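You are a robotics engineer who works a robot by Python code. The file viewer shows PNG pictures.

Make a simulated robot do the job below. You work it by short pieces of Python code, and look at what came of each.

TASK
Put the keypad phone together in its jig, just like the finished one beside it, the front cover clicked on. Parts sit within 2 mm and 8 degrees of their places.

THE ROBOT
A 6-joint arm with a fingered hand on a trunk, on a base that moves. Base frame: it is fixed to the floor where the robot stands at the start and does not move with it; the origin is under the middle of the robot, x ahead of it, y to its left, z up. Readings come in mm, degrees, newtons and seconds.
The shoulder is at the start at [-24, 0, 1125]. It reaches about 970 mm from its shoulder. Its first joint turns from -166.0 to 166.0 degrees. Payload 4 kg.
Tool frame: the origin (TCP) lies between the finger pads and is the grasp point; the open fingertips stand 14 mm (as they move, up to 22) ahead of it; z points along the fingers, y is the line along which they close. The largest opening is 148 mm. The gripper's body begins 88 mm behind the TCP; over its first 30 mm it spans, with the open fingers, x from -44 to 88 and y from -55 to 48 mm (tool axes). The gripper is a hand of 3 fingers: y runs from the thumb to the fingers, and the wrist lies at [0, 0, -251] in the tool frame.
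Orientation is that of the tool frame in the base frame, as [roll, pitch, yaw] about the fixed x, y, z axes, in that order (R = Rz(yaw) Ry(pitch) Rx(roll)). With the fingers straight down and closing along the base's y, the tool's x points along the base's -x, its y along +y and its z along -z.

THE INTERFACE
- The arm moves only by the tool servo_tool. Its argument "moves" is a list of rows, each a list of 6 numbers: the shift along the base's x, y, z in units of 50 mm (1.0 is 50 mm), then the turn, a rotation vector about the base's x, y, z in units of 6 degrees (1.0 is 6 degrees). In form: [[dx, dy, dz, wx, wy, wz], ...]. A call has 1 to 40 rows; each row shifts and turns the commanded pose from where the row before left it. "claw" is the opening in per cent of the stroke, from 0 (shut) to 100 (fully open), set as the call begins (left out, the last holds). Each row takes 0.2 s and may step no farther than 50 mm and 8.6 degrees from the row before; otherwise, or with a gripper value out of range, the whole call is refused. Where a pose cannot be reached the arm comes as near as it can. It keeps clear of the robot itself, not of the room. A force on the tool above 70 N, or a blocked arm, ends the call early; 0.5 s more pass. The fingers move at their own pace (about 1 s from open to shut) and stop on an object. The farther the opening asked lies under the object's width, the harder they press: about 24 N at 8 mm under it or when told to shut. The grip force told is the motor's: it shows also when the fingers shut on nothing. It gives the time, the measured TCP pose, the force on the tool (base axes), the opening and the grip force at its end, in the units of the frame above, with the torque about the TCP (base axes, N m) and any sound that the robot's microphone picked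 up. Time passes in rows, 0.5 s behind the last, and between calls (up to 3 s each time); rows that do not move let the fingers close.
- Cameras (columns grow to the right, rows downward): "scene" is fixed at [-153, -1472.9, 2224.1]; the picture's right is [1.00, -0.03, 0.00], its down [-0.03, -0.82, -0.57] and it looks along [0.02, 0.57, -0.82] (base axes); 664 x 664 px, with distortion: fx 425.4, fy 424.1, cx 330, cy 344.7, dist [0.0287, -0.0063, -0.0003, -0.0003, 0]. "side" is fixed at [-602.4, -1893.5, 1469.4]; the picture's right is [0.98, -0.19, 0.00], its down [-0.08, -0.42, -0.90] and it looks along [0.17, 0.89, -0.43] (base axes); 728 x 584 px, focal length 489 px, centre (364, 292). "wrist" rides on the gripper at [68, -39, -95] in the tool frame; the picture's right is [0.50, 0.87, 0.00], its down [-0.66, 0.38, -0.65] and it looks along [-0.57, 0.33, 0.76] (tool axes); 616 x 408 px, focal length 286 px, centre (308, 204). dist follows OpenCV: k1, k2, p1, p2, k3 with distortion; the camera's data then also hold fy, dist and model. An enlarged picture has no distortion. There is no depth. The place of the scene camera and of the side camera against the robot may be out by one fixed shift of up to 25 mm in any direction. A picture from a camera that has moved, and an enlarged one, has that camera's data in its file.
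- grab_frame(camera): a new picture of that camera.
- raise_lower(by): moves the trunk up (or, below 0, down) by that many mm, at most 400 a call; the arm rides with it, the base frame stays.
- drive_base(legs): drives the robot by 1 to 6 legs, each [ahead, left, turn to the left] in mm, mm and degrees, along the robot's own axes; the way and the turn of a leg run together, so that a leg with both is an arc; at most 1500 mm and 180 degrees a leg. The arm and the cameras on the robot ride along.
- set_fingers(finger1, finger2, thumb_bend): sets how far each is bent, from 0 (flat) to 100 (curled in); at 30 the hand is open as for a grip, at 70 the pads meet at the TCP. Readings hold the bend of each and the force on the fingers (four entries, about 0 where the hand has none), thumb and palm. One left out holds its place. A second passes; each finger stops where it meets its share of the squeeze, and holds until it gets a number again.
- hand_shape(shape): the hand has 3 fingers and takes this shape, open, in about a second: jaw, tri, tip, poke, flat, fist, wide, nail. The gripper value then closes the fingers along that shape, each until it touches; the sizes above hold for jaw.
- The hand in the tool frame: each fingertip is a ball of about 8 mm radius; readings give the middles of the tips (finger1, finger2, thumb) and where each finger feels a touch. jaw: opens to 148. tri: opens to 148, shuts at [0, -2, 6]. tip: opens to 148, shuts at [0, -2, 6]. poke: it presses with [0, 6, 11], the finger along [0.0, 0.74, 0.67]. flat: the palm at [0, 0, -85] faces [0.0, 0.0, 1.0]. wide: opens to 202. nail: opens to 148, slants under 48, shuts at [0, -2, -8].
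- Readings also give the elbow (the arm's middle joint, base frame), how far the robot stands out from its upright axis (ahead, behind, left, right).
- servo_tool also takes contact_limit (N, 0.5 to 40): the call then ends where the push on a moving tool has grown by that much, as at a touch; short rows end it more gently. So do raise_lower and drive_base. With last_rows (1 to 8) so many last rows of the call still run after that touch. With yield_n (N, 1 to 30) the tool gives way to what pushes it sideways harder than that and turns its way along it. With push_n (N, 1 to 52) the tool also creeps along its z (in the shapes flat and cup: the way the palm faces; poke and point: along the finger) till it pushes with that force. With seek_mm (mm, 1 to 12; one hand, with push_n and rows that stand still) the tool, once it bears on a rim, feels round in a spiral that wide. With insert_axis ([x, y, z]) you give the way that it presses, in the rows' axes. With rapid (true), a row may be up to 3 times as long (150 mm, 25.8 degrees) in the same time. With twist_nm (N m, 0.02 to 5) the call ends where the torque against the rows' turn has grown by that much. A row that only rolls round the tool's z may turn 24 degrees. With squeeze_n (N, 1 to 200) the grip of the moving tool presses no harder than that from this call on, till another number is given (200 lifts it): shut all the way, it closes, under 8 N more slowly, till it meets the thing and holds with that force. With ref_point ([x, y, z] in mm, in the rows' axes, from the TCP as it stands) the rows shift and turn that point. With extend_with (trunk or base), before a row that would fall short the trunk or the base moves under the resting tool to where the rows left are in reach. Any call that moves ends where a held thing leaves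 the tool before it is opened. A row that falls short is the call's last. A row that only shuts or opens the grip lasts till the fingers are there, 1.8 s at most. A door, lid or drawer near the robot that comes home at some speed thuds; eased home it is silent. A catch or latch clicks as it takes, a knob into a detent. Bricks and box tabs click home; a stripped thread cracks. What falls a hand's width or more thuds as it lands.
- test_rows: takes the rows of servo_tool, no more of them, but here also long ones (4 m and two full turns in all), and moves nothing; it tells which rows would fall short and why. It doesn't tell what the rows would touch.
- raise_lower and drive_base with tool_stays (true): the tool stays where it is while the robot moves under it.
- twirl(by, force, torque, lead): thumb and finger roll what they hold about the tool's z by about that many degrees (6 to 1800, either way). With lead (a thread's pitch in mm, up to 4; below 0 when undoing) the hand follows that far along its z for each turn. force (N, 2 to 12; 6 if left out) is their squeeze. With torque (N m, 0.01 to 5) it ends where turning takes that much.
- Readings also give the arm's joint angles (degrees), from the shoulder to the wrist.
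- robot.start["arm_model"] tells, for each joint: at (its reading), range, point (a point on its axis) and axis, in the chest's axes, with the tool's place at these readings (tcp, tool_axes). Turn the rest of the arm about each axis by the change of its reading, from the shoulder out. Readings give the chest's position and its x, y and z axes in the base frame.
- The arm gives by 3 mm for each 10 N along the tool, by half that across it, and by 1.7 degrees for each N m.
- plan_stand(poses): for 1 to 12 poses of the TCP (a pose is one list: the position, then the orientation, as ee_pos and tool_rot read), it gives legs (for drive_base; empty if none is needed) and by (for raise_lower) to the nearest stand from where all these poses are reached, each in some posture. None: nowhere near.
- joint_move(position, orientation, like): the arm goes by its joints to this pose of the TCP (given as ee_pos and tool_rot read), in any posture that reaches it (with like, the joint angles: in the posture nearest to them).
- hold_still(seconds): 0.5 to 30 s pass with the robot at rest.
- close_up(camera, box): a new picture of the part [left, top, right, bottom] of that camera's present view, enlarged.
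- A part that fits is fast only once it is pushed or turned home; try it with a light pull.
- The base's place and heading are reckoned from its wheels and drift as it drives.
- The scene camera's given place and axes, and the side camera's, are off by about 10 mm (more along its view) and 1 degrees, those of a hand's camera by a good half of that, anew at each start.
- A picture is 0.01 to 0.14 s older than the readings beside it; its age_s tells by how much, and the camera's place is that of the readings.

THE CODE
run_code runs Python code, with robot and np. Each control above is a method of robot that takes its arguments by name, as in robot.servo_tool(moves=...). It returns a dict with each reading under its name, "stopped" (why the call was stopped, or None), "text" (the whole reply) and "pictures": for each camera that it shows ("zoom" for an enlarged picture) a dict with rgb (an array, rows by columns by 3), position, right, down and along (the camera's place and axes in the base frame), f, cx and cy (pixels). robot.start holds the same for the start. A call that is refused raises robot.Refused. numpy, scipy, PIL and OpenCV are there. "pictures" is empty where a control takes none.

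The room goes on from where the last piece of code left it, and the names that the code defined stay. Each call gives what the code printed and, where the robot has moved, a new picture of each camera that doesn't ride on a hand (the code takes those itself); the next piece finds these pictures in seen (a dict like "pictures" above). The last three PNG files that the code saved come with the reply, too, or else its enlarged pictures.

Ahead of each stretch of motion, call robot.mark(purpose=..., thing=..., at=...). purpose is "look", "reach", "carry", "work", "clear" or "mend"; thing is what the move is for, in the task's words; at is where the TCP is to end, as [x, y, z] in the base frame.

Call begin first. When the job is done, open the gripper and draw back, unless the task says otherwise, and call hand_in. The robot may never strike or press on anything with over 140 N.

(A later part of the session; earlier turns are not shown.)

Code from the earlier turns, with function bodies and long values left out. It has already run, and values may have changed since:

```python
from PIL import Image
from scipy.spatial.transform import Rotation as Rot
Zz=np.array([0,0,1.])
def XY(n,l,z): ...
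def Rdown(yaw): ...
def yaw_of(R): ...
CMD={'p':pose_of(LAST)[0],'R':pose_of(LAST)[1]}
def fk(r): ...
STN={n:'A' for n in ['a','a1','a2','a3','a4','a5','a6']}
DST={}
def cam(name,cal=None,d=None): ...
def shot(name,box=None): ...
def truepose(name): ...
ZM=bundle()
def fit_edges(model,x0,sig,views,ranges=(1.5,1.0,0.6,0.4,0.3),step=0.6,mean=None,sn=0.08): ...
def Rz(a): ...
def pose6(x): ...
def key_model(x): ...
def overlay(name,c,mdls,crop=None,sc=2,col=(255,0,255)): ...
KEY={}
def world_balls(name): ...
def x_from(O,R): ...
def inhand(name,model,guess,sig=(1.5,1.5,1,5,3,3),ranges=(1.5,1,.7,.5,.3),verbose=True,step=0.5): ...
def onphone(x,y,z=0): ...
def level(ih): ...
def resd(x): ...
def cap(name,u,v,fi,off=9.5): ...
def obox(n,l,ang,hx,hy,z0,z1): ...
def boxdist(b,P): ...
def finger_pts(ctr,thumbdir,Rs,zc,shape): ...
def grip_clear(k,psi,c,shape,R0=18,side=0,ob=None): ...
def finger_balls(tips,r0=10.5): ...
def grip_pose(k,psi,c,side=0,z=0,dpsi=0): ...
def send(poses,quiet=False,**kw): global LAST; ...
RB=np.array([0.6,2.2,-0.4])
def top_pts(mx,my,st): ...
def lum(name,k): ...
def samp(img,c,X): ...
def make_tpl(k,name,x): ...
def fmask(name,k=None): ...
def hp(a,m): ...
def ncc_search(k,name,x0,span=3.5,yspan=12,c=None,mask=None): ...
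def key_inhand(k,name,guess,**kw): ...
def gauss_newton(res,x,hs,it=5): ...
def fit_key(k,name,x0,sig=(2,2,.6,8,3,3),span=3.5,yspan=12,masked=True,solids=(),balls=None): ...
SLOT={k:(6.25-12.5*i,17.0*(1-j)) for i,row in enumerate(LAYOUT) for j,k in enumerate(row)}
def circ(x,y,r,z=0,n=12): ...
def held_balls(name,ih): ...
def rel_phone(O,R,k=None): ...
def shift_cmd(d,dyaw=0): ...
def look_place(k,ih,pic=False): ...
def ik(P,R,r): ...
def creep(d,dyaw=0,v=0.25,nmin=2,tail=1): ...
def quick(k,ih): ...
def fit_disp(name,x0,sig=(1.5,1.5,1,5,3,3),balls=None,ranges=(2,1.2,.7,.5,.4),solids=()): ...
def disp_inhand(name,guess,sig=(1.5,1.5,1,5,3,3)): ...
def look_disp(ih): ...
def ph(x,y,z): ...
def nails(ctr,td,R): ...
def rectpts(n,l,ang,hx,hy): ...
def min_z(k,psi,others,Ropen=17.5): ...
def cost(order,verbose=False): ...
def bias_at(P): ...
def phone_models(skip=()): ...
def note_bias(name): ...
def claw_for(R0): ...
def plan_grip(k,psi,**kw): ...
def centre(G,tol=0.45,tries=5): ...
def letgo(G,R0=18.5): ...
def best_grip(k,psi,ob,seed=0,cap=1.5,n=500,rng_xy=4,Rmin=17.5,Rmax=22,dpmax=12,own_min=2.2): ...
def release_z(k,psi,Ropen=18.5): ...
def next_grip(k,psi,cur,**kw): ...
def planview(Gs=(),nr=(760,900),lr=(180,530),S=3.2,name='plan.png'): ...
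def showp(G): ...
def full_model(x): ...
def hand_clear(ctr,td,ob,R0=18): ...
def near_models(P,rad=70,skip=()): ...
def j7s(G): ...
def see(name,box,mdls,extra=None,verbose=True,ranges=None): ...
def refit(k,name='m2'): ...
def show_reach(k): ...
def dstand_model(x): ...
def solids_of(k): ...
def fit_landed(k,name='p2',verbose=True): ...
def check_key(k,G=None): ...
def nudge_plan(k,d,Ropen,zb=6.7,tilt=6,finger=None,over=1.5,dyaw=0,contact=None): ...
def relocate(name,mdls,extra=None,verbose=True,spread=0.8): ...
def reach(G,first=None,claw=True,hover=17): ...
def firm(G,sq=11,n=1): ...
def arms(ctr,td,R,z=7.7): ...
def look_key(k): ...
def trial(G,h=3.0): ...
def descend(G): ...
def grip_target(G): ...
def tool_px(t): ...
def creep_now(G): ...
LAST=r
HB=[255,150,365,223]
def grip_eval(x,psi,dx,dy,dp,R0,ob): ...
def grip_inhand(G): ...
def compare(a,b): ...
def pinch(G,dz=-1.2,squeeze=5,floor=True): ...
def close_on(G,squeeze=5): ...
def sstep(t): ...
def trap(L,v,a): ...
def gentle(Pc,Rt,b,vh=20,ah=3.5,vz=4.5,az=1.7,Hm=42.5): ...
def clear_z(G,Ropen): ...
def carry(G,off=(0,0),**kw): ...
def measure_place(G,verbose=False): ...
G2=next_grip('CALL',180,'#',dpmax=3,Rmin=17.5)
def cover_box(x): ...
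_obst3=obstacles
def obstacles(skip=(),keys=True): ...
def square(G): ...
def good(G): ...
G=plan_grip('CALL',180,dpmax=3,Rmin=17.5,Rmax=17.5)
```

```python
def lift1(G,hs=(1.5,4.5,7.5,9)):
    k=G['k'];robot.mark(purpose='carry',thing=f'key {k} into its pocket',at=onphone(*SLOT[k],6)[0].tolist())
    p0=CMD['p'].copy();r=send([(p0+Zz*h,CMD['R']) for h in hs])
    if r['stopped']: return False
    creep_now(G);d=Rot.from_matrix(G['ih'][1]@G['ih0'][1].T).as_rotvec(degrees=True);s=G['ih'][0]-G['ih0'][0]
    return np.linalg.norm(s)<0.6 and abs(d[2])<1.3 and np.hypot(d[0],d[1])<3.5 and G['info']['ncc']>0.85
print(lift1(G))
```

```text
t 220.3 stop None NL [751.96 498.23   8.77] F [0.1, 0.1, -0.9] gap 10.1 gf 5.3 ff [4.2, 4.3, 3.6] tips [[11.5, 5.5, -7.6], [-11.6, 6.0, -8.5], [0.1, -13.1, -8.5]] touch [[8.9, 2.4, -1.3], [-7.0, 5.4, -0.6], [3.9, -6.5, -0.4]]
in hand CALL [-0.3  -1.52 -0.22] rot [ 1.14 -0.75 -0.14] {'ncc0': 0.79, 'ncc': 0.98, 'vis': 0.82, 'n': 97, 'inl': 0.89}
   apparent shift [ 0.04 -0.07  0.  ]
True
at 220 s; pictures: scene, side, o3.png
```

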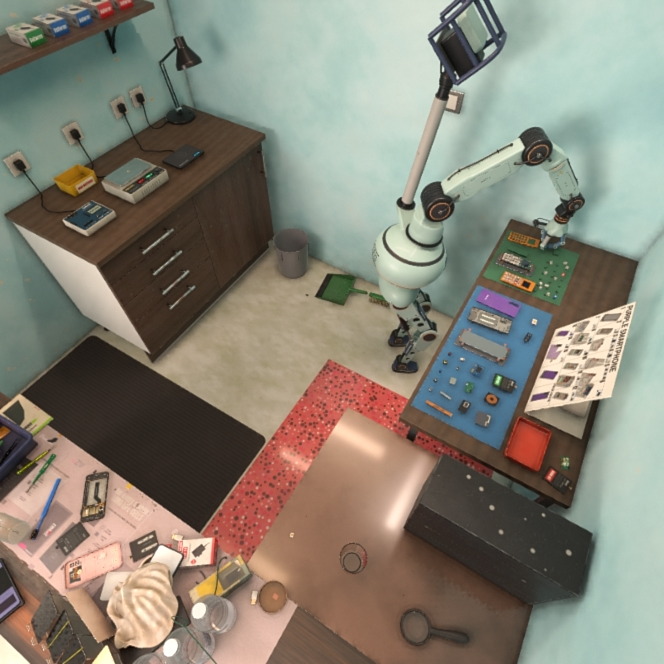

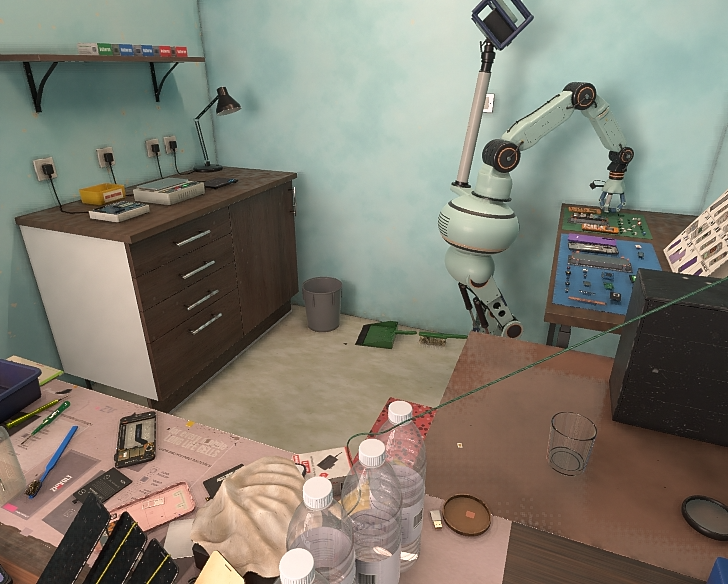

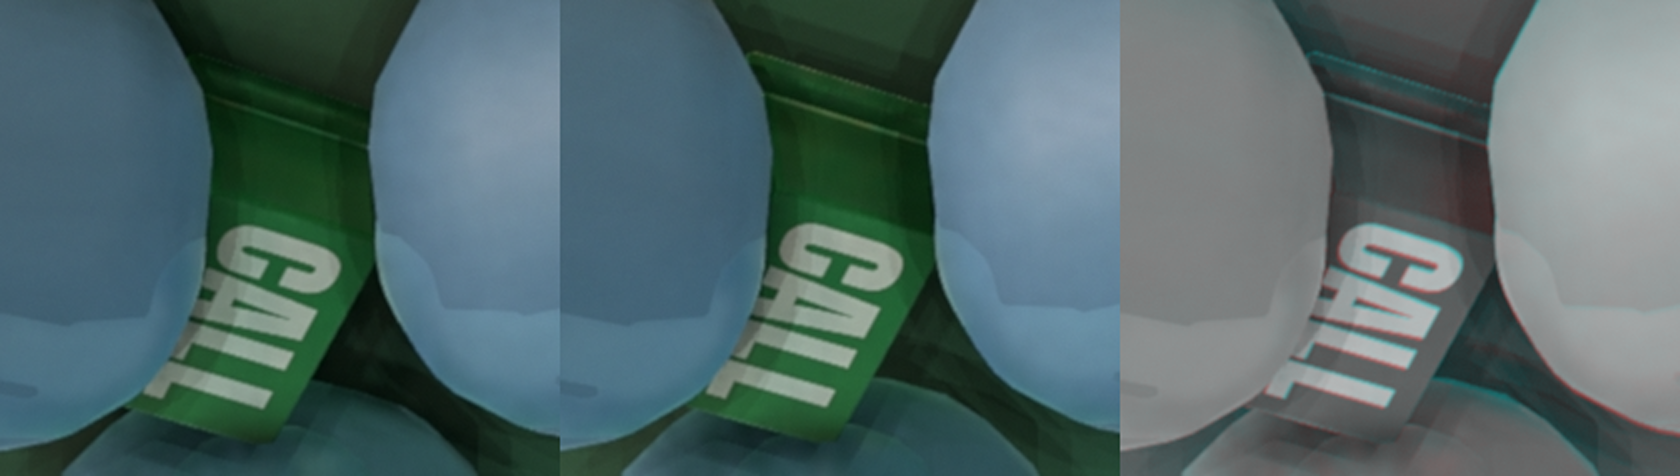

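```python
if carry(G): print(centre(G,tol=0.35));showp(G)
```

```text
rows 18 release z 6.7
t 224.1 stop None NL [662.92 332.38  36.17] F [-0.3, 0.2, -0.3] gap 10.1 gf 5.1 ff [5.3, 4.1, 3.5] tips [[12.2, 6.3, -8.0], [-11.7, 7.1, -7.5], [0.1, -13.1, -8.5]] touch [[7.3, 3.2, -1.3], [-7.0, 4.6, -0.2], [4.6, -7.1, -1.8]]
loc p1 n 227 inl 0.92 d [-0.46  1.4  -0.61  0.08 -0.14  0.11] | true-cmd [-1.57  0.05  0.3 ]
  key vs pocket [-0.53 -0.    7.76 -1.08  1.1   2.72] | in hand [-0.25 -1.12  0.01] ncc 0.98 loc 227 0.92 | ff [5.3, 4.1, 3.5] Fz -0.3 tz 7.8
  key vs pocket [ 0.09  0.17  7.24  0.99 -0.43 -1.78] | in hand [-0.24 -1.57  0.01] ncc 0.97 loc 226 0.91 | ff [4.3, 3.3, 2.8] Fz 0.0 tz 7.3
True
at 225 s; pictures: scene, side, o2.png
```

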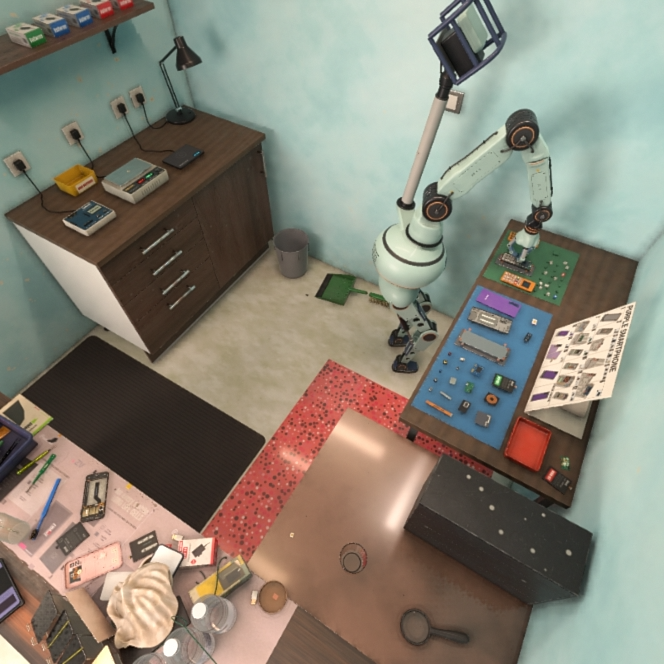

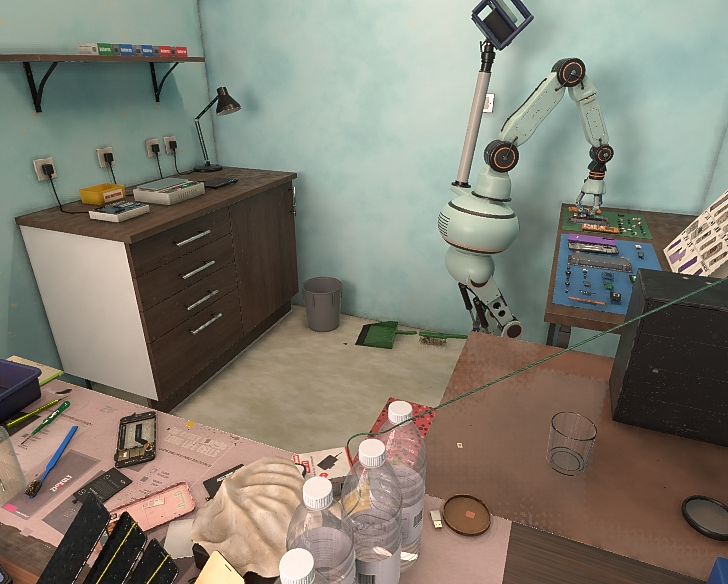

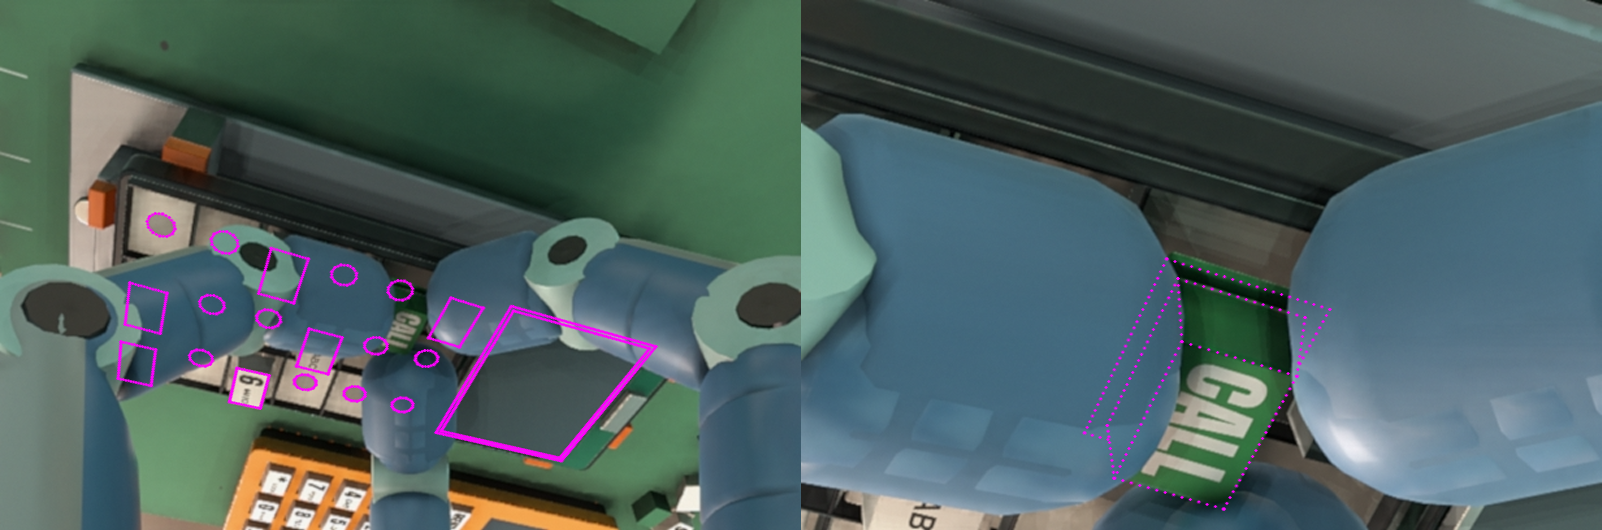

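```python
G2=next_grip('*',180,'CALL',dpmax=2,Rmin=17.5);j7s(G2)
print(letgo(G,G2['p'][3]))
```

```text
grip * 180 [-0.2 -0.1 -0.  19.8] own/pre/fin [7.  4.6 1.5] st(2, 0) J7 21
  roll 0 J7 grip 21 place 23 now 28.6
  roll 120 J7 grip -99 place -97 now 28.6
  roll -120 J7 grip 141 place 143 now 28.6
t 225.8 stop None NL [660.7  332.13  34.87] F [-0.03, 0.21, 0.02] gap 22.8 gf 0.2 ff [0.0, 0.0, 0.0] tips [[16.8, 9.5, -8.3], [-16.7, 10.7, -8.1], [0.4, -20.0, -7.9]] touch None
LANDED CALL free fit [ 0.48 -0.68 -0.5   1.13 -0.46  0.17] final [ 0.34 -0.38 -0.03  0.67 -0.28  0.03] {'ncc0': 0.82, 'ncc': 0.98, 'vis': 1.0, 'n': 325, 'inl': 0.94} OK
True
at 226 s; pictures: scene, side, o3.png
```

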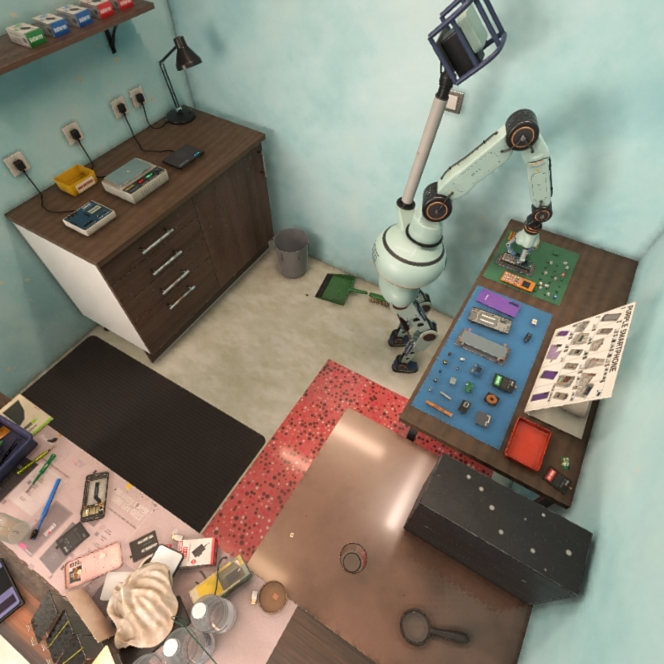

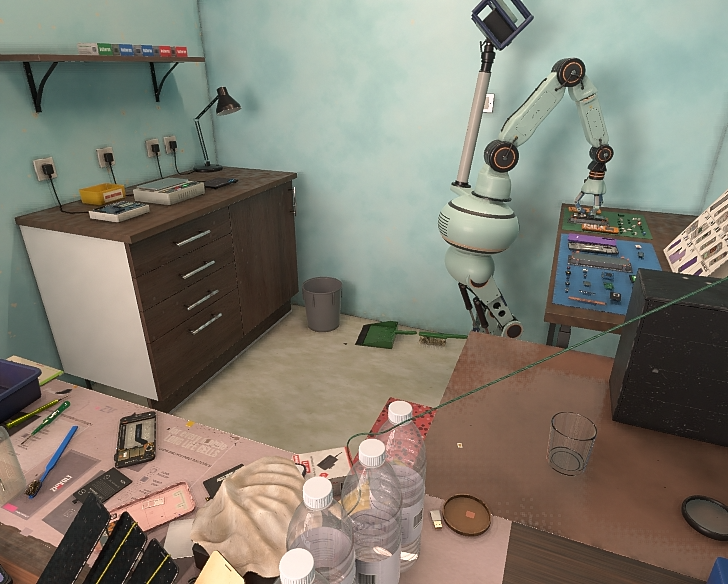

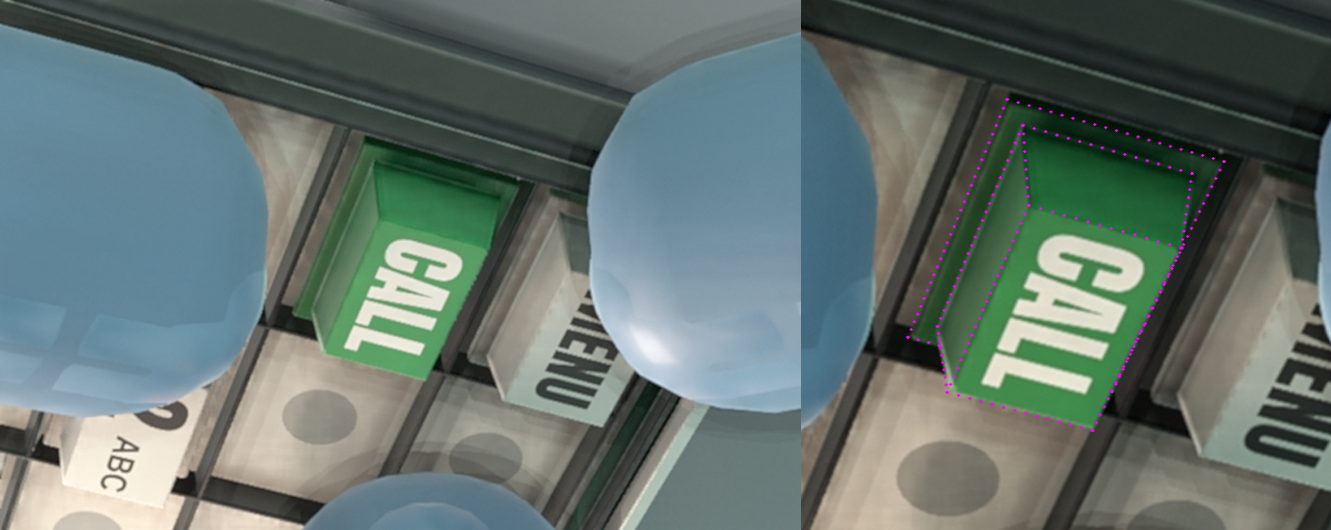

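```python
G=G2;G['zk']=0.0;print(KEY['*']-[0,0,ZM,0,0,0]);reach(G,claw=False,hover=14)
```

```text
[866.86 408.33   7.87  -1.37   0.    -0.  ]
t 228.1 stop None NL [868.73 408.56  24.07] F [0.1, 1.0, -0.7] gap 23.3 gf 0.1 ff [0.1, 0.0, 0.1] tips [[16.8, 9.5, -8.3], [-16.7, 10.7, -8.1], [0.4, -20.0, -7.9]] touch None
loc m1 n 315 inl 0.46 d [-0.38  1.78  0.92  0.13  0.29  0.04] | true-cmd [-0.13  0.49  1.34]
key * moved [ 0.07 -0.06  0.01  0.39  0.    0.  ] 0.96 221
at 228 s; pictures: scene, side, o1.png
```

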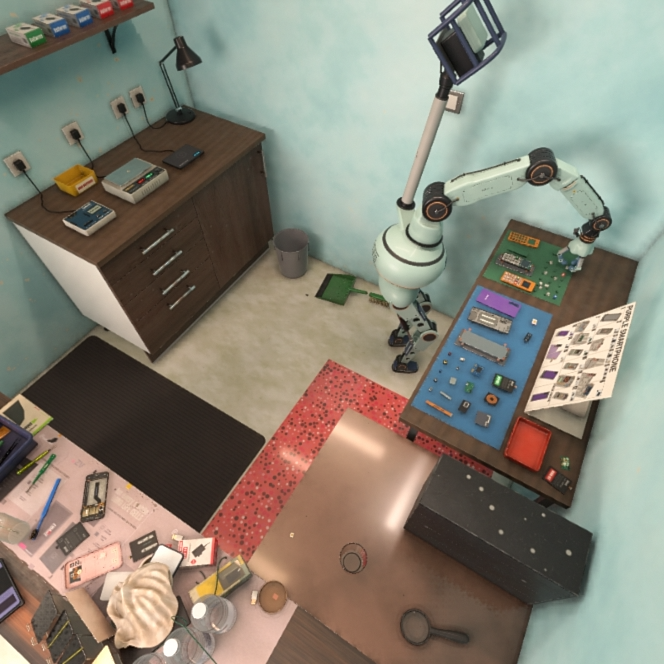

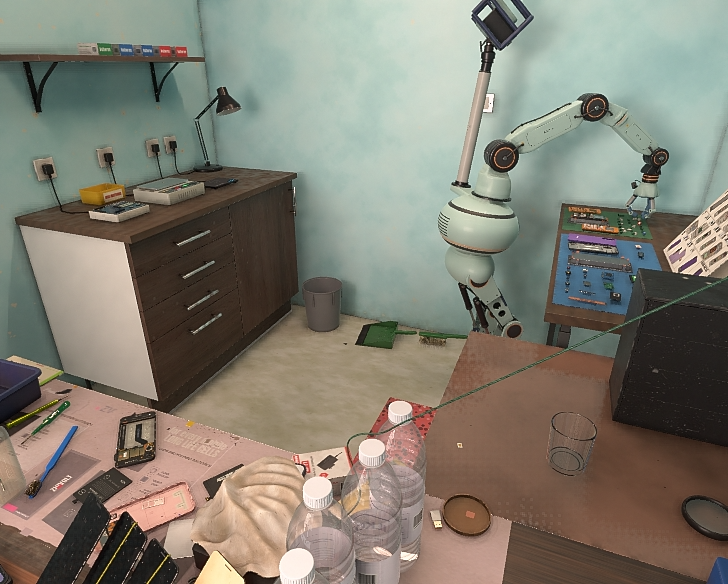

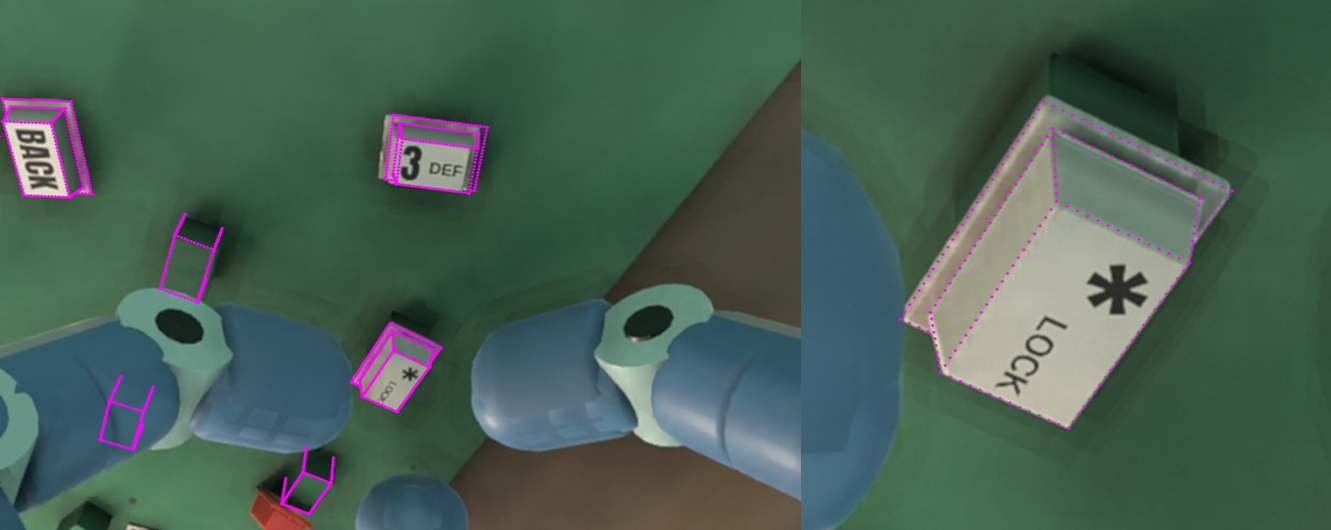

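```python
def level_check(G):
    k=G['k'];Pg=XY(*KEY[k][:3]);see('q1',[160,45,460,244],near_models(Pg,rad=85));P,R=truepose('q1');z1=(Pg-P)@R[:,2]
    shot('m6',HB);STN['m6']='q1';out=[]
    x,info=fit_edges(key_model,KEY[k],[3,3,2,4,.01,.01],[('m6',cam('m6'),world_balls('m6'))],ranges=(.6,.4,.3,.3),step=.3)
    t=R.T@(XY(*x[:3])-P);z3=LAST['ee_pos'][2]+RB[2]-Pg[2];z4=fk(LAST)[0][2]+RB[2]-Pg[2]
    print('key bottom in tool z: scene',round(z1,2),'size',t.round(2),info['inl'],'reading',round(z3,2),'joints',round(z4,2),'yaw',round(x[3]+G['psi']+270-33-yaw_of(R),1)%360)
    Image.fromarray(overlay('m6',cam('m6'),[key_model(x)],sc=1.3)).save('o1.png');return z1,t,z3,z4
refit('3','m1')
Pg,Rg=grip_target(G);Pt,Rt=truepose('m1');Pc=Pg-(Pt-CMD['p'])+Zz*(-0.4)
r=send([(Pc+Zz*h,Rg) for h in (10,5,1.8,0.4,0)]);lc=level_check(G)
```

```text
key 3 moved [-1.14 -0.43  0.01 -0.2   0.   -0.  ] 0.96 269
t 229.4 stop None NL [868.22 407.51   6.07] F [-0.1, 0.6, -0.2] gap 23.3 gf 0.1 ff [0.0, 0.0, 0.0] tips [[16.8, 9.5, -8.3], [-16.7, 10.7, -8.1], [0.4, -20.0, -7.9]] touch None
loc q1 n 279 inl 0.45 d [ 0.52  2.28 -0.28  0.14  0.2   0.07] | true-cmd [-0.56  0.11  0.24]
key bottom in tool z: scene -1.49 size [ 0.61 -2.3  -1.45] 0.97 reading -1.81 joints -1.58 yaw 359.6
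at 229 s; pictures: scene, side, o1.png
```

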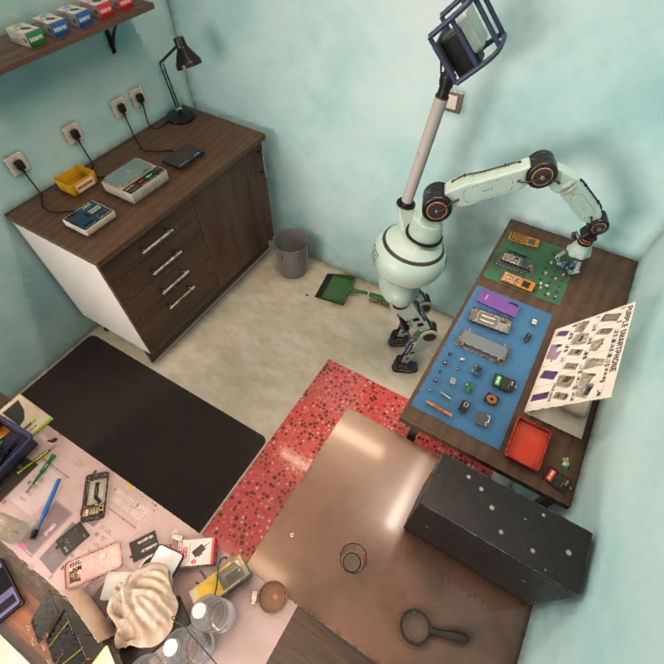

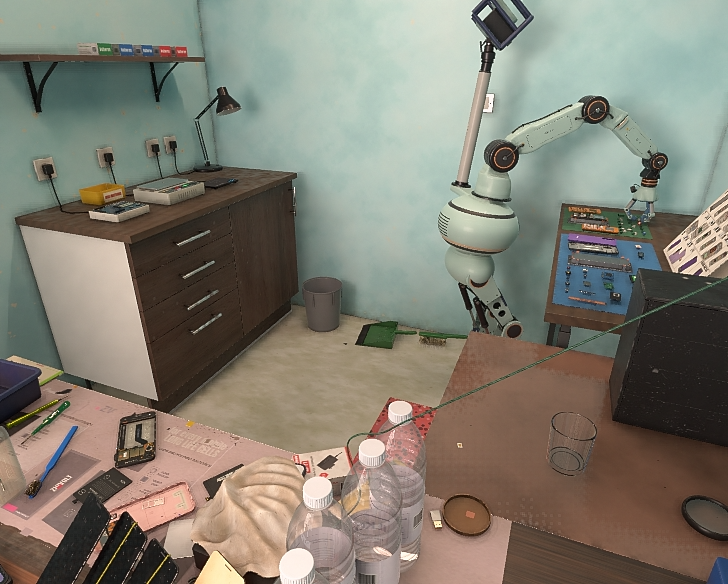

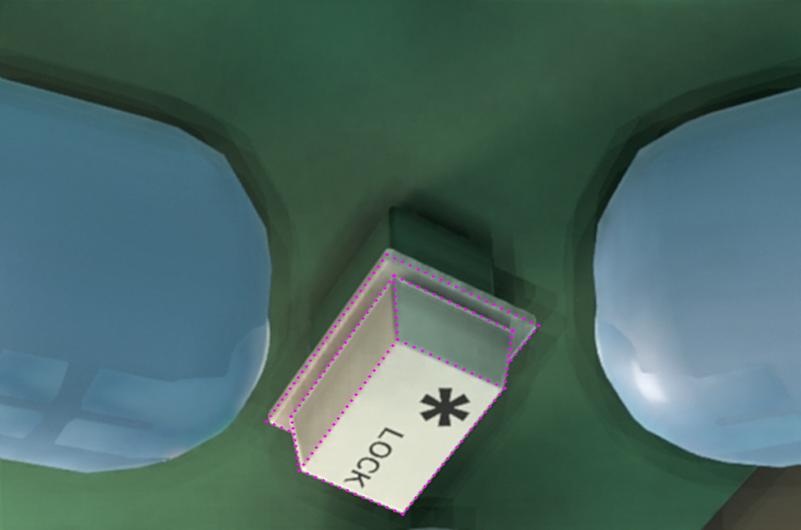

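```python
def grip_inhand(G):
    psi=G['psi'];c=-2.6 if psi%180==0 else -0.5;Rb=Rdown(psi+G.get('roll',0)+270).T
    return Rb@(-c*np.array([np.cos(np.radians(psi)),np.sin(np.radians(psi)),0]))+[0.1,0,G.get('zk',0.0)],Rb
G['zk']=-1.5;close_on(G)
if min(LAST['finger forces'][i] for i in (0,1,4))>2 and G['info']['ncc']>0.85 and abs(square(G))<9: print(lift1(G,(1,3,5,6)))
```

```text
t 230.8 stop None NL [868.31 407.57   6.47] F [-0.06, -0.11, 0.58] gap 10.7 gf 5.0 ff [6.5, 5.9, 5.4] tips [[11.2, 5.8, -8.8], [-10.3, 5.1, -8.7], [0.0, -13.1, -9.5]] touch [[7.7, 1.8, -2.0], [-7.0, 2.2, -2.1], [-1.1, -7.7, -3.1]]
in hand * [ 1.23 -3.05 -1.33] rot [ 1.32  1.79 -0.1 ] {'ncc0': 0.75, 'ncc': 0.9, 'vis': 0.74, 'n': 90, 'inl': 0.84}
t 231.9 stop None NL [869.36 407.78  12.57] F [0.5, -1.1, 0.1] gap 10.7 gf 5.0 ff [6.6, 5.9, 5.5] tips [[11.2, 5.8, -8.8], [-10.3, 5.1, -8.7], [0.0, -13.1, -9.5]] touch [[7.8, 1.7, -1.4], [-7.2, 2.5, -2.3], [-1.1, -7.2, -2.8]]
in hand * [ 1.24 -3.06 -1.33] rot [-0.21 -0.15 -0.31] {'ncc0': 0.73, 'ncc': 0.9, 'vis': 0.73, 'n': 102, 'inl': 0.82}
   apparent shift [ 0.   -0.01  0.  ]
True
at 232 s; pictures: scene, side, o2.png, o3.png
```

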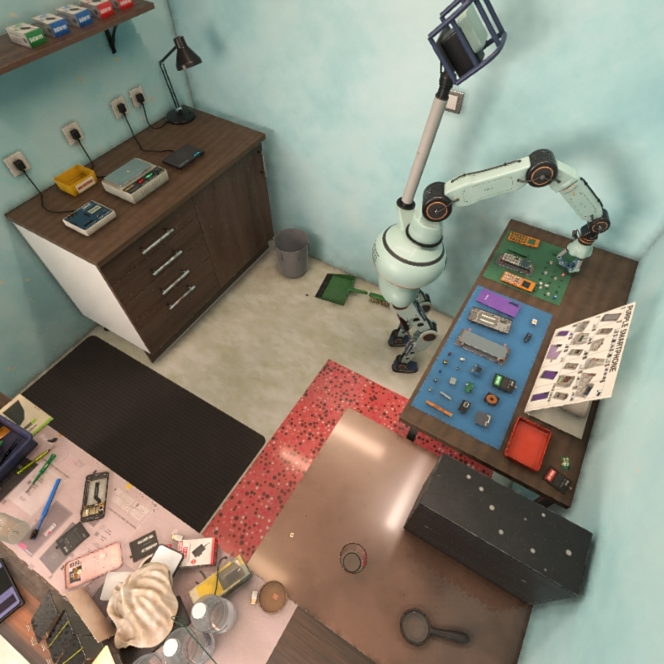

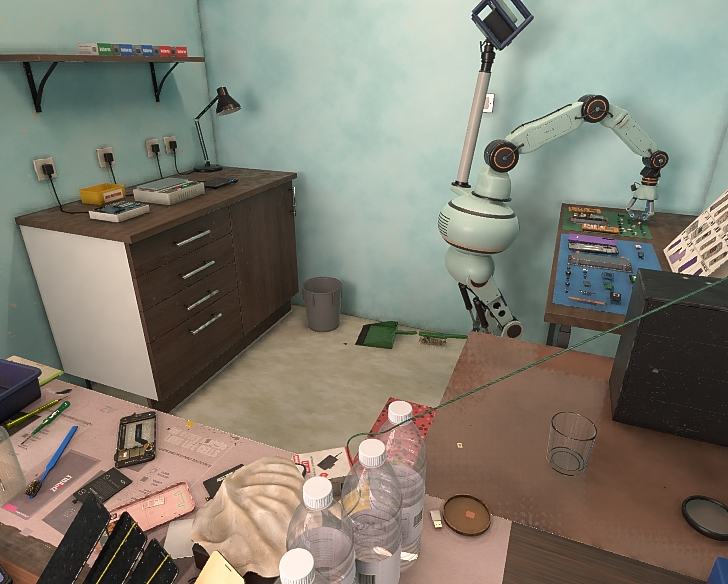

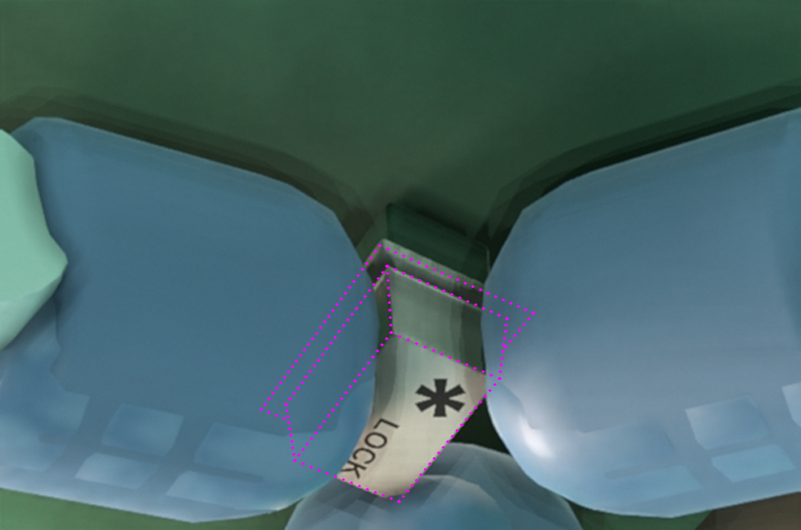

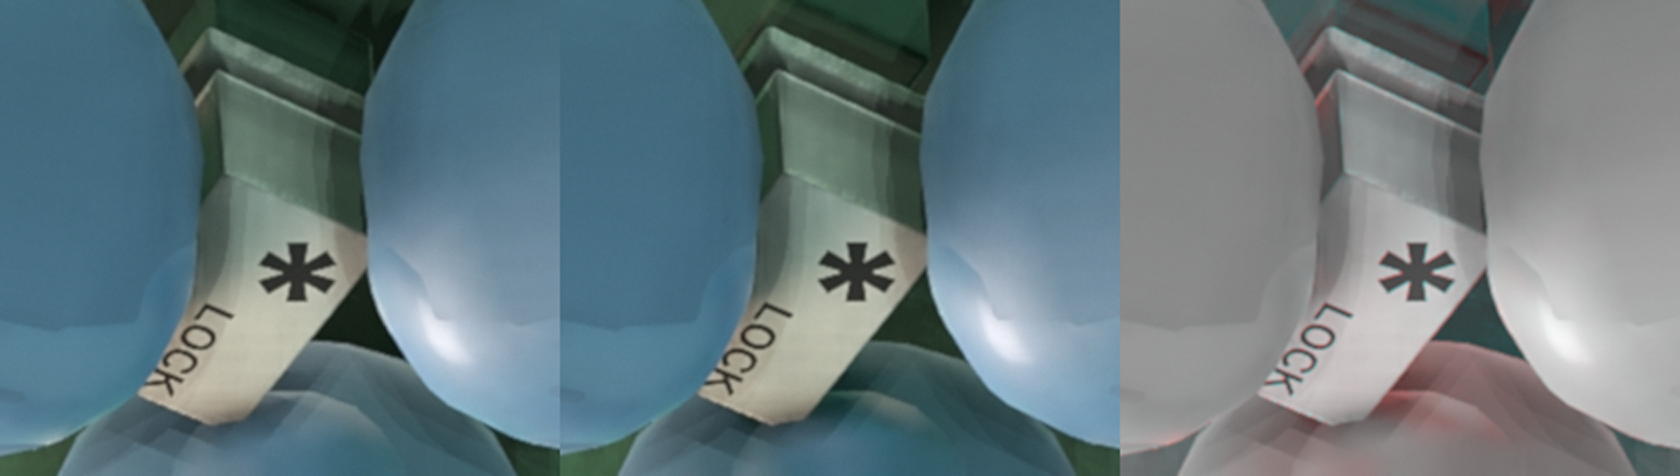

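```python
G['zk']=-1.4
if carry(G): print(centre(G,tol=0.35));showp(G)
```

```text
rows 22 release z 6.7
t 236.6 stop None NL [611.95 330.99  35.47] F [-0.2, 0.2, 0.6] gap 10.6 gf 4.5 ff [6.6, 5.7, 9.1] tips [[11.2, 5.8, -8.8], [-10.2, 5.5, -9.0], [0.0, -13.1, -9.5]] touch [[8.1, 1.3, -2.9], [-6.6, 0.9, -2.1], [-0.7, -8.1, -2.4]]
loc p1 n 354 inl 0.76 d [-1.16  0.72  0.06 -0.09 -0.07  0.11] | true-cmd [-2.55 -0.76 -0.07]
  key vs pocket [-1.58 -1.17  8.61  1.77  0.18 -1.24] | in hand [ 1.26 -3.52 -1.39] ncc 0.89 loc 354 0.76 | ff [6.6, 5.7, 9.1] Fz 0.6 tz 7.2
  key vs pocket [ 0.03 -0.32  8.56  1.91  0.53 -0.18] | in hand [ 1.27 -3.53 -1.38] ncc 0.89 loc 365 0.72 | ff [6.7, 5.8, 9.2] Fz 0.0 tz 7.2
True
at 237 s; pictures: scene, side, o2.png
```

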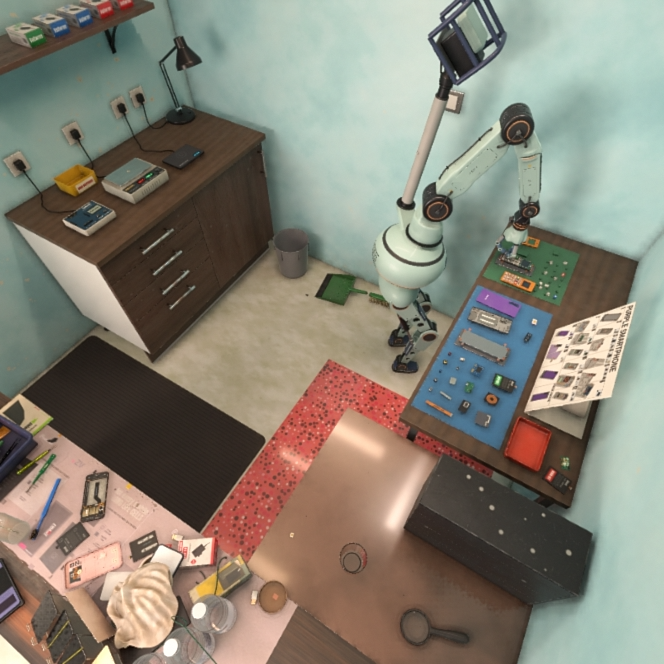

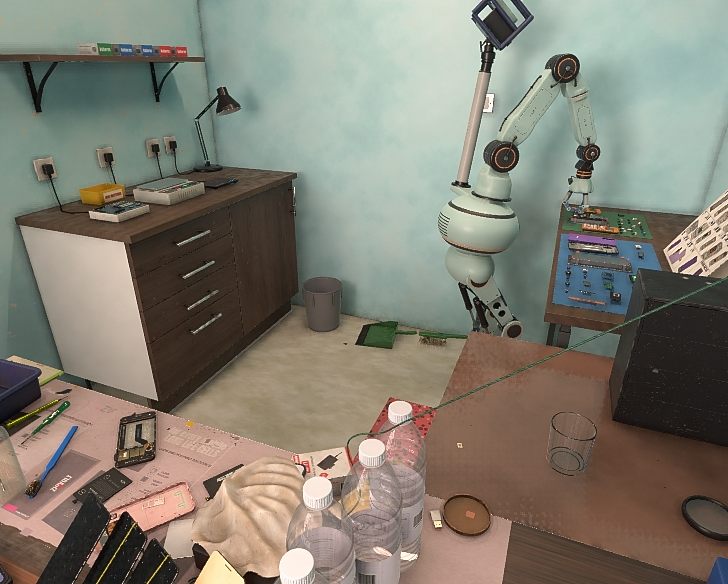

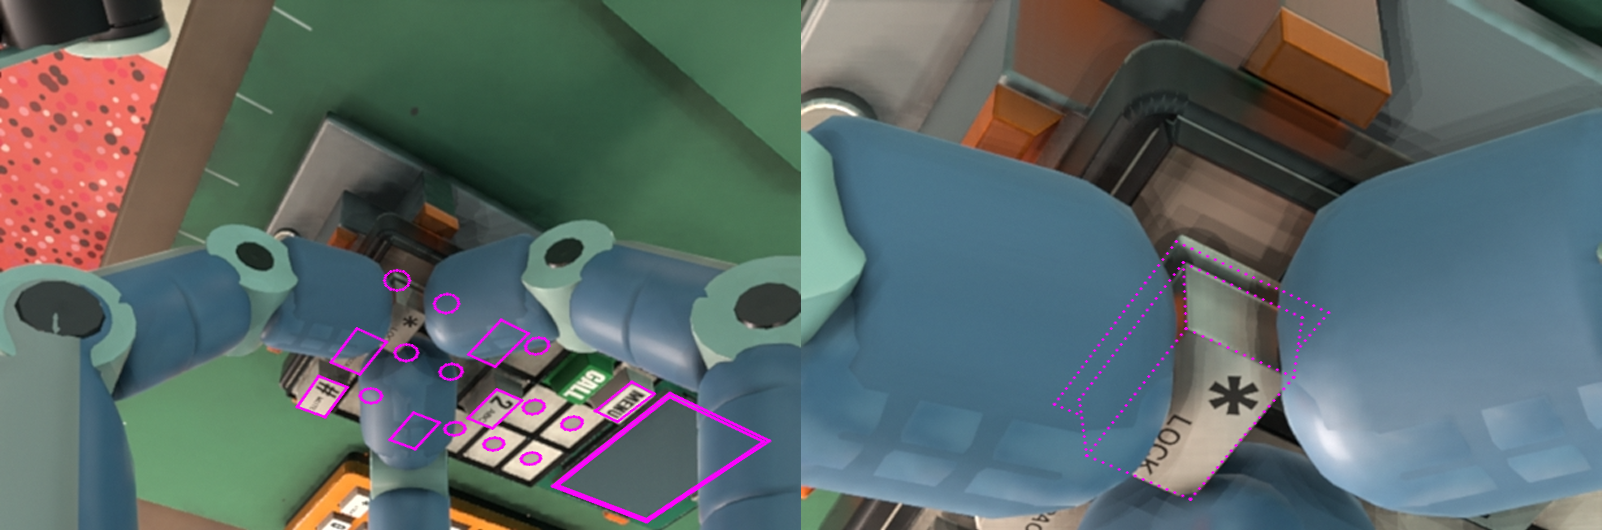

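```python
G2=next_grip('3',180,'*',dpmax=3,Rmin=17.5);j7s(G2)
print(letgo(G,G2['p'][3]))
```

```text
grip 3 180 [ 2.1 -0.9  0.1 17.5] own/pre/fin [ 2.4 -3.2 -2.5] st(2, 0) J7 -88
  roll 0 J7 grip -87 place 16 now 20.3
  roll 120 J7 grip 153 place -104 now 20.3
  roll -120 J7 grip 33 place 136 now 20.3
t 238.2 stop None NL [612.89 330.29  35.37] F [0.28, -0.02, 0.09] gap 19.0 gf 0.1 ff [0.1, 0.0, 0.1] tips [[15.1, 8.0, -9.5], [-14.0, 7.8, -8.9], [0.4, -16.1, -8.2]] touch None
LANDED * free fit [ 0.47 -0.26 -0.89 -0.66 -1.75 -0.71] final [-0.03  0.37 -0.02 -0.04 -0.56 -0.81] {'ncc0': 0.67, 'ncc': 0.99, 'vis': 0.99, 'n': 239, 'inl': 0.82} OK
True
at 238 s; pictures: scene, side, o3.png
```

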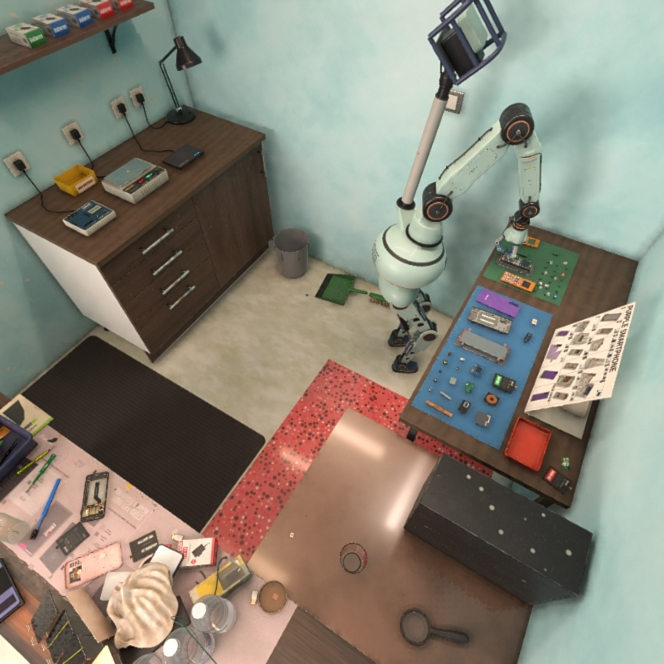

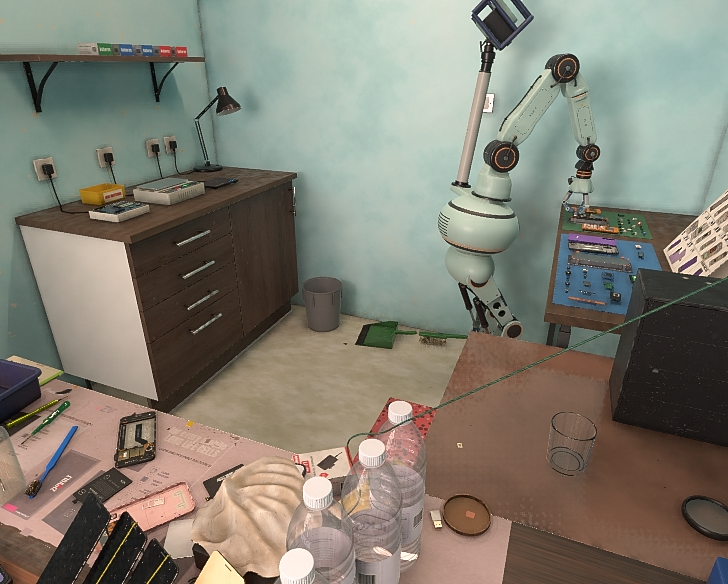

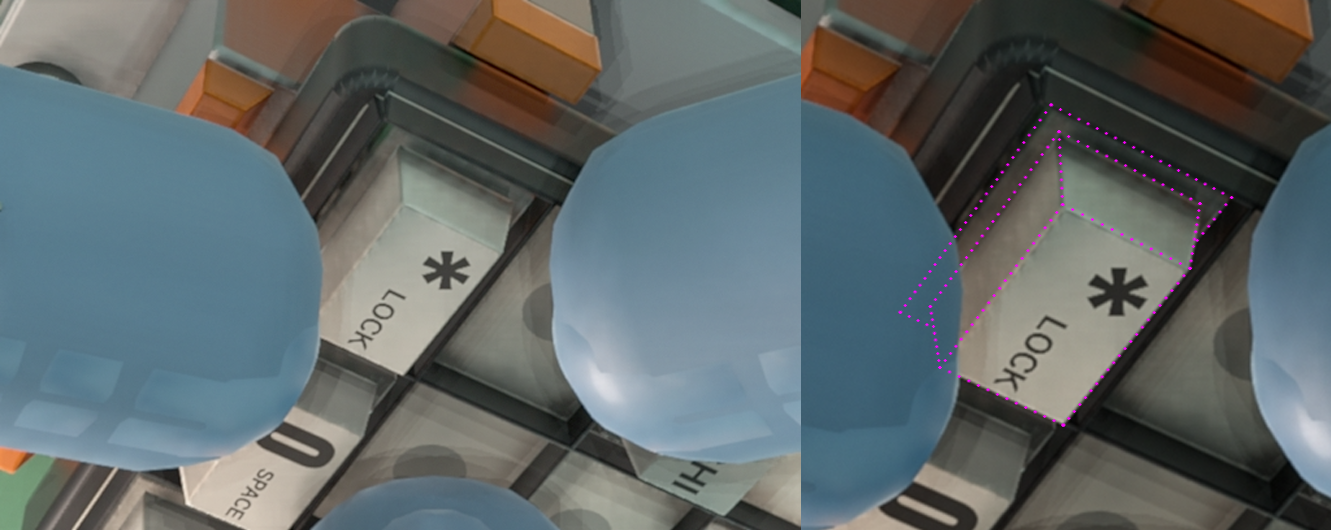

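```python
for k in ['3','OK','7','1','BACK','8','9']:
    for psi in (180,0): g=plan_grip(k,psi,rng_xy=8,Rmax=26,dpmax=8,n=900)
```

```text
grip 3 180 [ 3.3 -6.8  8.  19.7] own/pre/fin [2.3 1.  1.7] st(2, 0) J7 -96
grip 3 0 [-0.5 -2.3  8.  17.5] own/pre/fin [3.5 1.  3.4] st(1, 0) J7 84
grip OK 180 [ 0.  0.  0. 18.] own/pre/fin [5.  4.1 1.5] st(2, 5) J7 10
grip OK 0 [ 0.  0.  0. 18.] own/pre/fin [5.  7.4 2.2] st(2, 5) J7 -170
grip 7 180 [-1.9  5.7 -2.5 22.7] own/pre/fin [4.3 1.2 1.5] st(0, 2) J7 7
grip 7 0 [ 7.1 -0.2  8.  19.2] own/pre/fin [ 2.2 -0.2  0.3] st(0, 3) J7 177
grip 1 180 [-3.6  5.1 -5.6 23. ] own/pre/fin [4.5 1.  1.5] st(1, 5) J7 -2
grip 1 0 [ 4.7 -2.2  8.  19.7] own/pre/fin [2.5 0.  0.5] st(1, 5) J7 165
grip BACK 180 [-1.2 -8.   6.  25.4] own/pre/fin [ 5.2 -0.4 -2.9] st(0, 0) J7 -9
grip BACK 0 [ 3.6  0.3  0.8 17.8] own/pre/fin [3.2 1.  1.5] st(0, 0) J7 176
grip 8 180 [-4.5  3.5  2.3 20.7] own/pre/fin [ 2.7 -4.6 -5. ] st(1, 2) J7 6
grip 8 0 [-2.1  0.5 -0.  17.5] own/pre/fin [ 2.4 -5.1 -4.5] st(2, 2) J7 -172
grip 9 180 [ 1.1 -1.8 -0.1 25.8] own/pre/fin [11.6 -5.1 -5.4] st(0, 4) J7 18
grip 9 0 [ 1.5 -0.1  7.  17.5] own/pre/fin [ 4.  -5.2 -4.7] fin J7 -169
at 238 s; pictures: none, as the robot has not moved
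```

```python
def best_grip(k,psi,ob,seed=0,cap=1.5,n=500,rng_xy=4,Rmin=17.5,Rmax=22,dpmax=12,own_min=2.2,dp0=0):
    x=KEY[k];rng=np.random.default_rng(seed)
    def sc(p):
        own,pre,fin,*_=grip_eval(x,psi,*p,ob)
        return min(pre+.3,fin,cap)+3*min(own-own_min,0)-0.12*np.hypot(p[0],p[1])-0.08*abs(p[2]-dp0)-0.02*abs(p[3]-18)
    lo=np.array([-rng_xy,-rng_xy,dp0-dpmax,Rmin]);hi=np.array([rng_xy,rng_xy,dp0+dpmax,Rmax]);p=np.clip([0,0,dp0,18.],lo,hi);s=sc(p)
    for i in range(n):
        q=(lo+(hi-lo)*rng.random(4)) if i<n//3 else np.clip(p+rng.normal(size=4)*[1,1,3,.8]*(1.05-i/n),lo,hi);t=sc(q)
        if t>s: p,s=q,t
    return p,grip_eval(x,psi,*p,ob)
for k in ['3','BACK','8','7','1']:
    for psi in (90,270):
        for dp0 in (10,-10): g=plan_grip(k,psi,rng_xy=6,Rmax=24,dpmax=3,dp0=dp0,n=500)
```

```text
grip 3 90 [ 0.  0. 10. 18.] own/pre/fin [4.5 2.9 4.7] st(1, 0) J7 -8
grip 3 90 [  0.2  -0.6 -10.   17.7] own/pre/fin [3.7 1.3 1.5] st(2, 0) J7 12
grip 3 270 [ 0.  0. 10. 18.] own/pre/fin [4.5 2.  2.2] st(2, 0) J7 172
grip 3 270 [  0.   0. -10.  18.] own/pre/fin [4.5 3.6 5.6] st(1, 0) J7 -168
grip BACK 90 [ 1.7  2.3 11.6 18.4] own/pre/fin [ 2.2 -0.9 -0.6] st(0, 0) J7 75
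grip BACK 90 [ -2.9   0.6 -10.   19.4] own/pre/fin [ 3.5 -5.3 -5. ] st(0, 0) J7 97
grip BACK 270 [ 5.9  6.   7.  23.7] own/pre/fin [5.2 0.  0.3] st(1, 0) J7 -100
grip BACK 270 [  3.5   3.4 -10.   22.2] own/pre/fin [4.9 4.5 1.5] st(0, 0) J7 -83
grip 8 90 [ 2.7 -2.8  7.  21.6] own/pre/fin [5.3 0.1 0.4] st(2, 2) J7 91
grip 8 90 [-0.  -4.3 -7.  20.6] own/pre/fin [3.  1.2 1.5] END J7 105
grip 8 270 [ 6.   4.3  7.  20.1] own/pre/fin [ 3.3 -4.2 -4.1] st(1, 2) J7 -89
grip 8 270 [ 2.   5.9 -9.9 22.6] own/pre/fin [ 3.  -0.3 -0.5] st(2, 2) J7 -72
grip 7 90 [-2.5 -1.7 10.  19.1] own/pre/fin [ 4.2 -4.9 -5. ] st(0, 2) J7 85
grip 7 90 [ -1.4  -0.  -10.   18.4] own/pre/fin [ 4.1 -4.2 -5. ] st(0, 2) J7 105
grip 7 270 [-3.4  1.  13.  17.5] own/pre/fin [2.2 0.3 0.6] st(0, 2) J7 -98
grip 7 270 [  3.   -2.8 -10.5  23.7] own/pre/fin [6.2 1.2 1.5] st(0, 2) J7 -75
grip 1 90 [ 6.   1.4 13.  23.3] own/pre/fin [ 4.5 -4.9 -4.7] st(1, 5) J7 70
grip 1 90 [ -3.9  -2.  -10.   20.8] own/pre/fin [ 4.8 -4.2 -5. ] st(1, 5) J7 93
grip 1 270 [-6.   3.8 13.  20.4] own/pre/fin [ 2.2 -0.9  0.3] st(2, 4) J7 -110
grip 1 270 [  0.8  -0.3 -10.   17.5] own/pre/fin [ 3.4 -0.7  0.6] 9 J7 -87
at 238 s; pictures: none, as the robot has not moved
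```

```python
def good(G):
    ff=[LAST['finger forces'][i] for i in (0,1,4)];i=G['info'];tilt=np.degrees(np.arccos(min(1,abs(G['ih'][1][2,2]))));s=abs(square(G))
    ok=i['ncc']>0.85 and min(ff)>2.5 and 8<LAST['finger_gap']<13.5 and tilt<6 and (s<8.5 if G['psi']%180==0 else (7<s<16 and G['ih'][0][1]<1.5));print('grip good:',ok,'turn',round(square(G),1));return ok
G=dict(k='3',psi=90,p=np.array([0,0,10.5,17.5]),zk=0.0);reach(G,claw=False)
print(grip_eval(KEY['3'],90,*G['p'],obstacles(skip=('3',)))[:4])
```

```text
t 240.6 stop None NL [854.46 441.74  19.07] F [0.1, 1.0, -0.7] gap 18.9 gf 0.2 ff [0.1, 0.0, 0.0] tips [[15.1, 8.0, -9.5], [-15.0, 8.8, -9.0], [0.4, -16.1, -8.2]] touch None
loc m1 n 223 inl 0.57 d [-1.46  2.52  0.71 -0.03  0.11  0.02] | true-cmd [-0.6   0.13  2.  ]
key 3 moved [-0.05 -0.03  0.    0.38 -0.   -0.  ] 1.0 232
(np.float64(3.9511980744725768), np.float64(2.4872197612062834), np.float64(4.2937161897946226), 'st(1, 0)')
at 241 s; pictures: scene, side, o1.png
```

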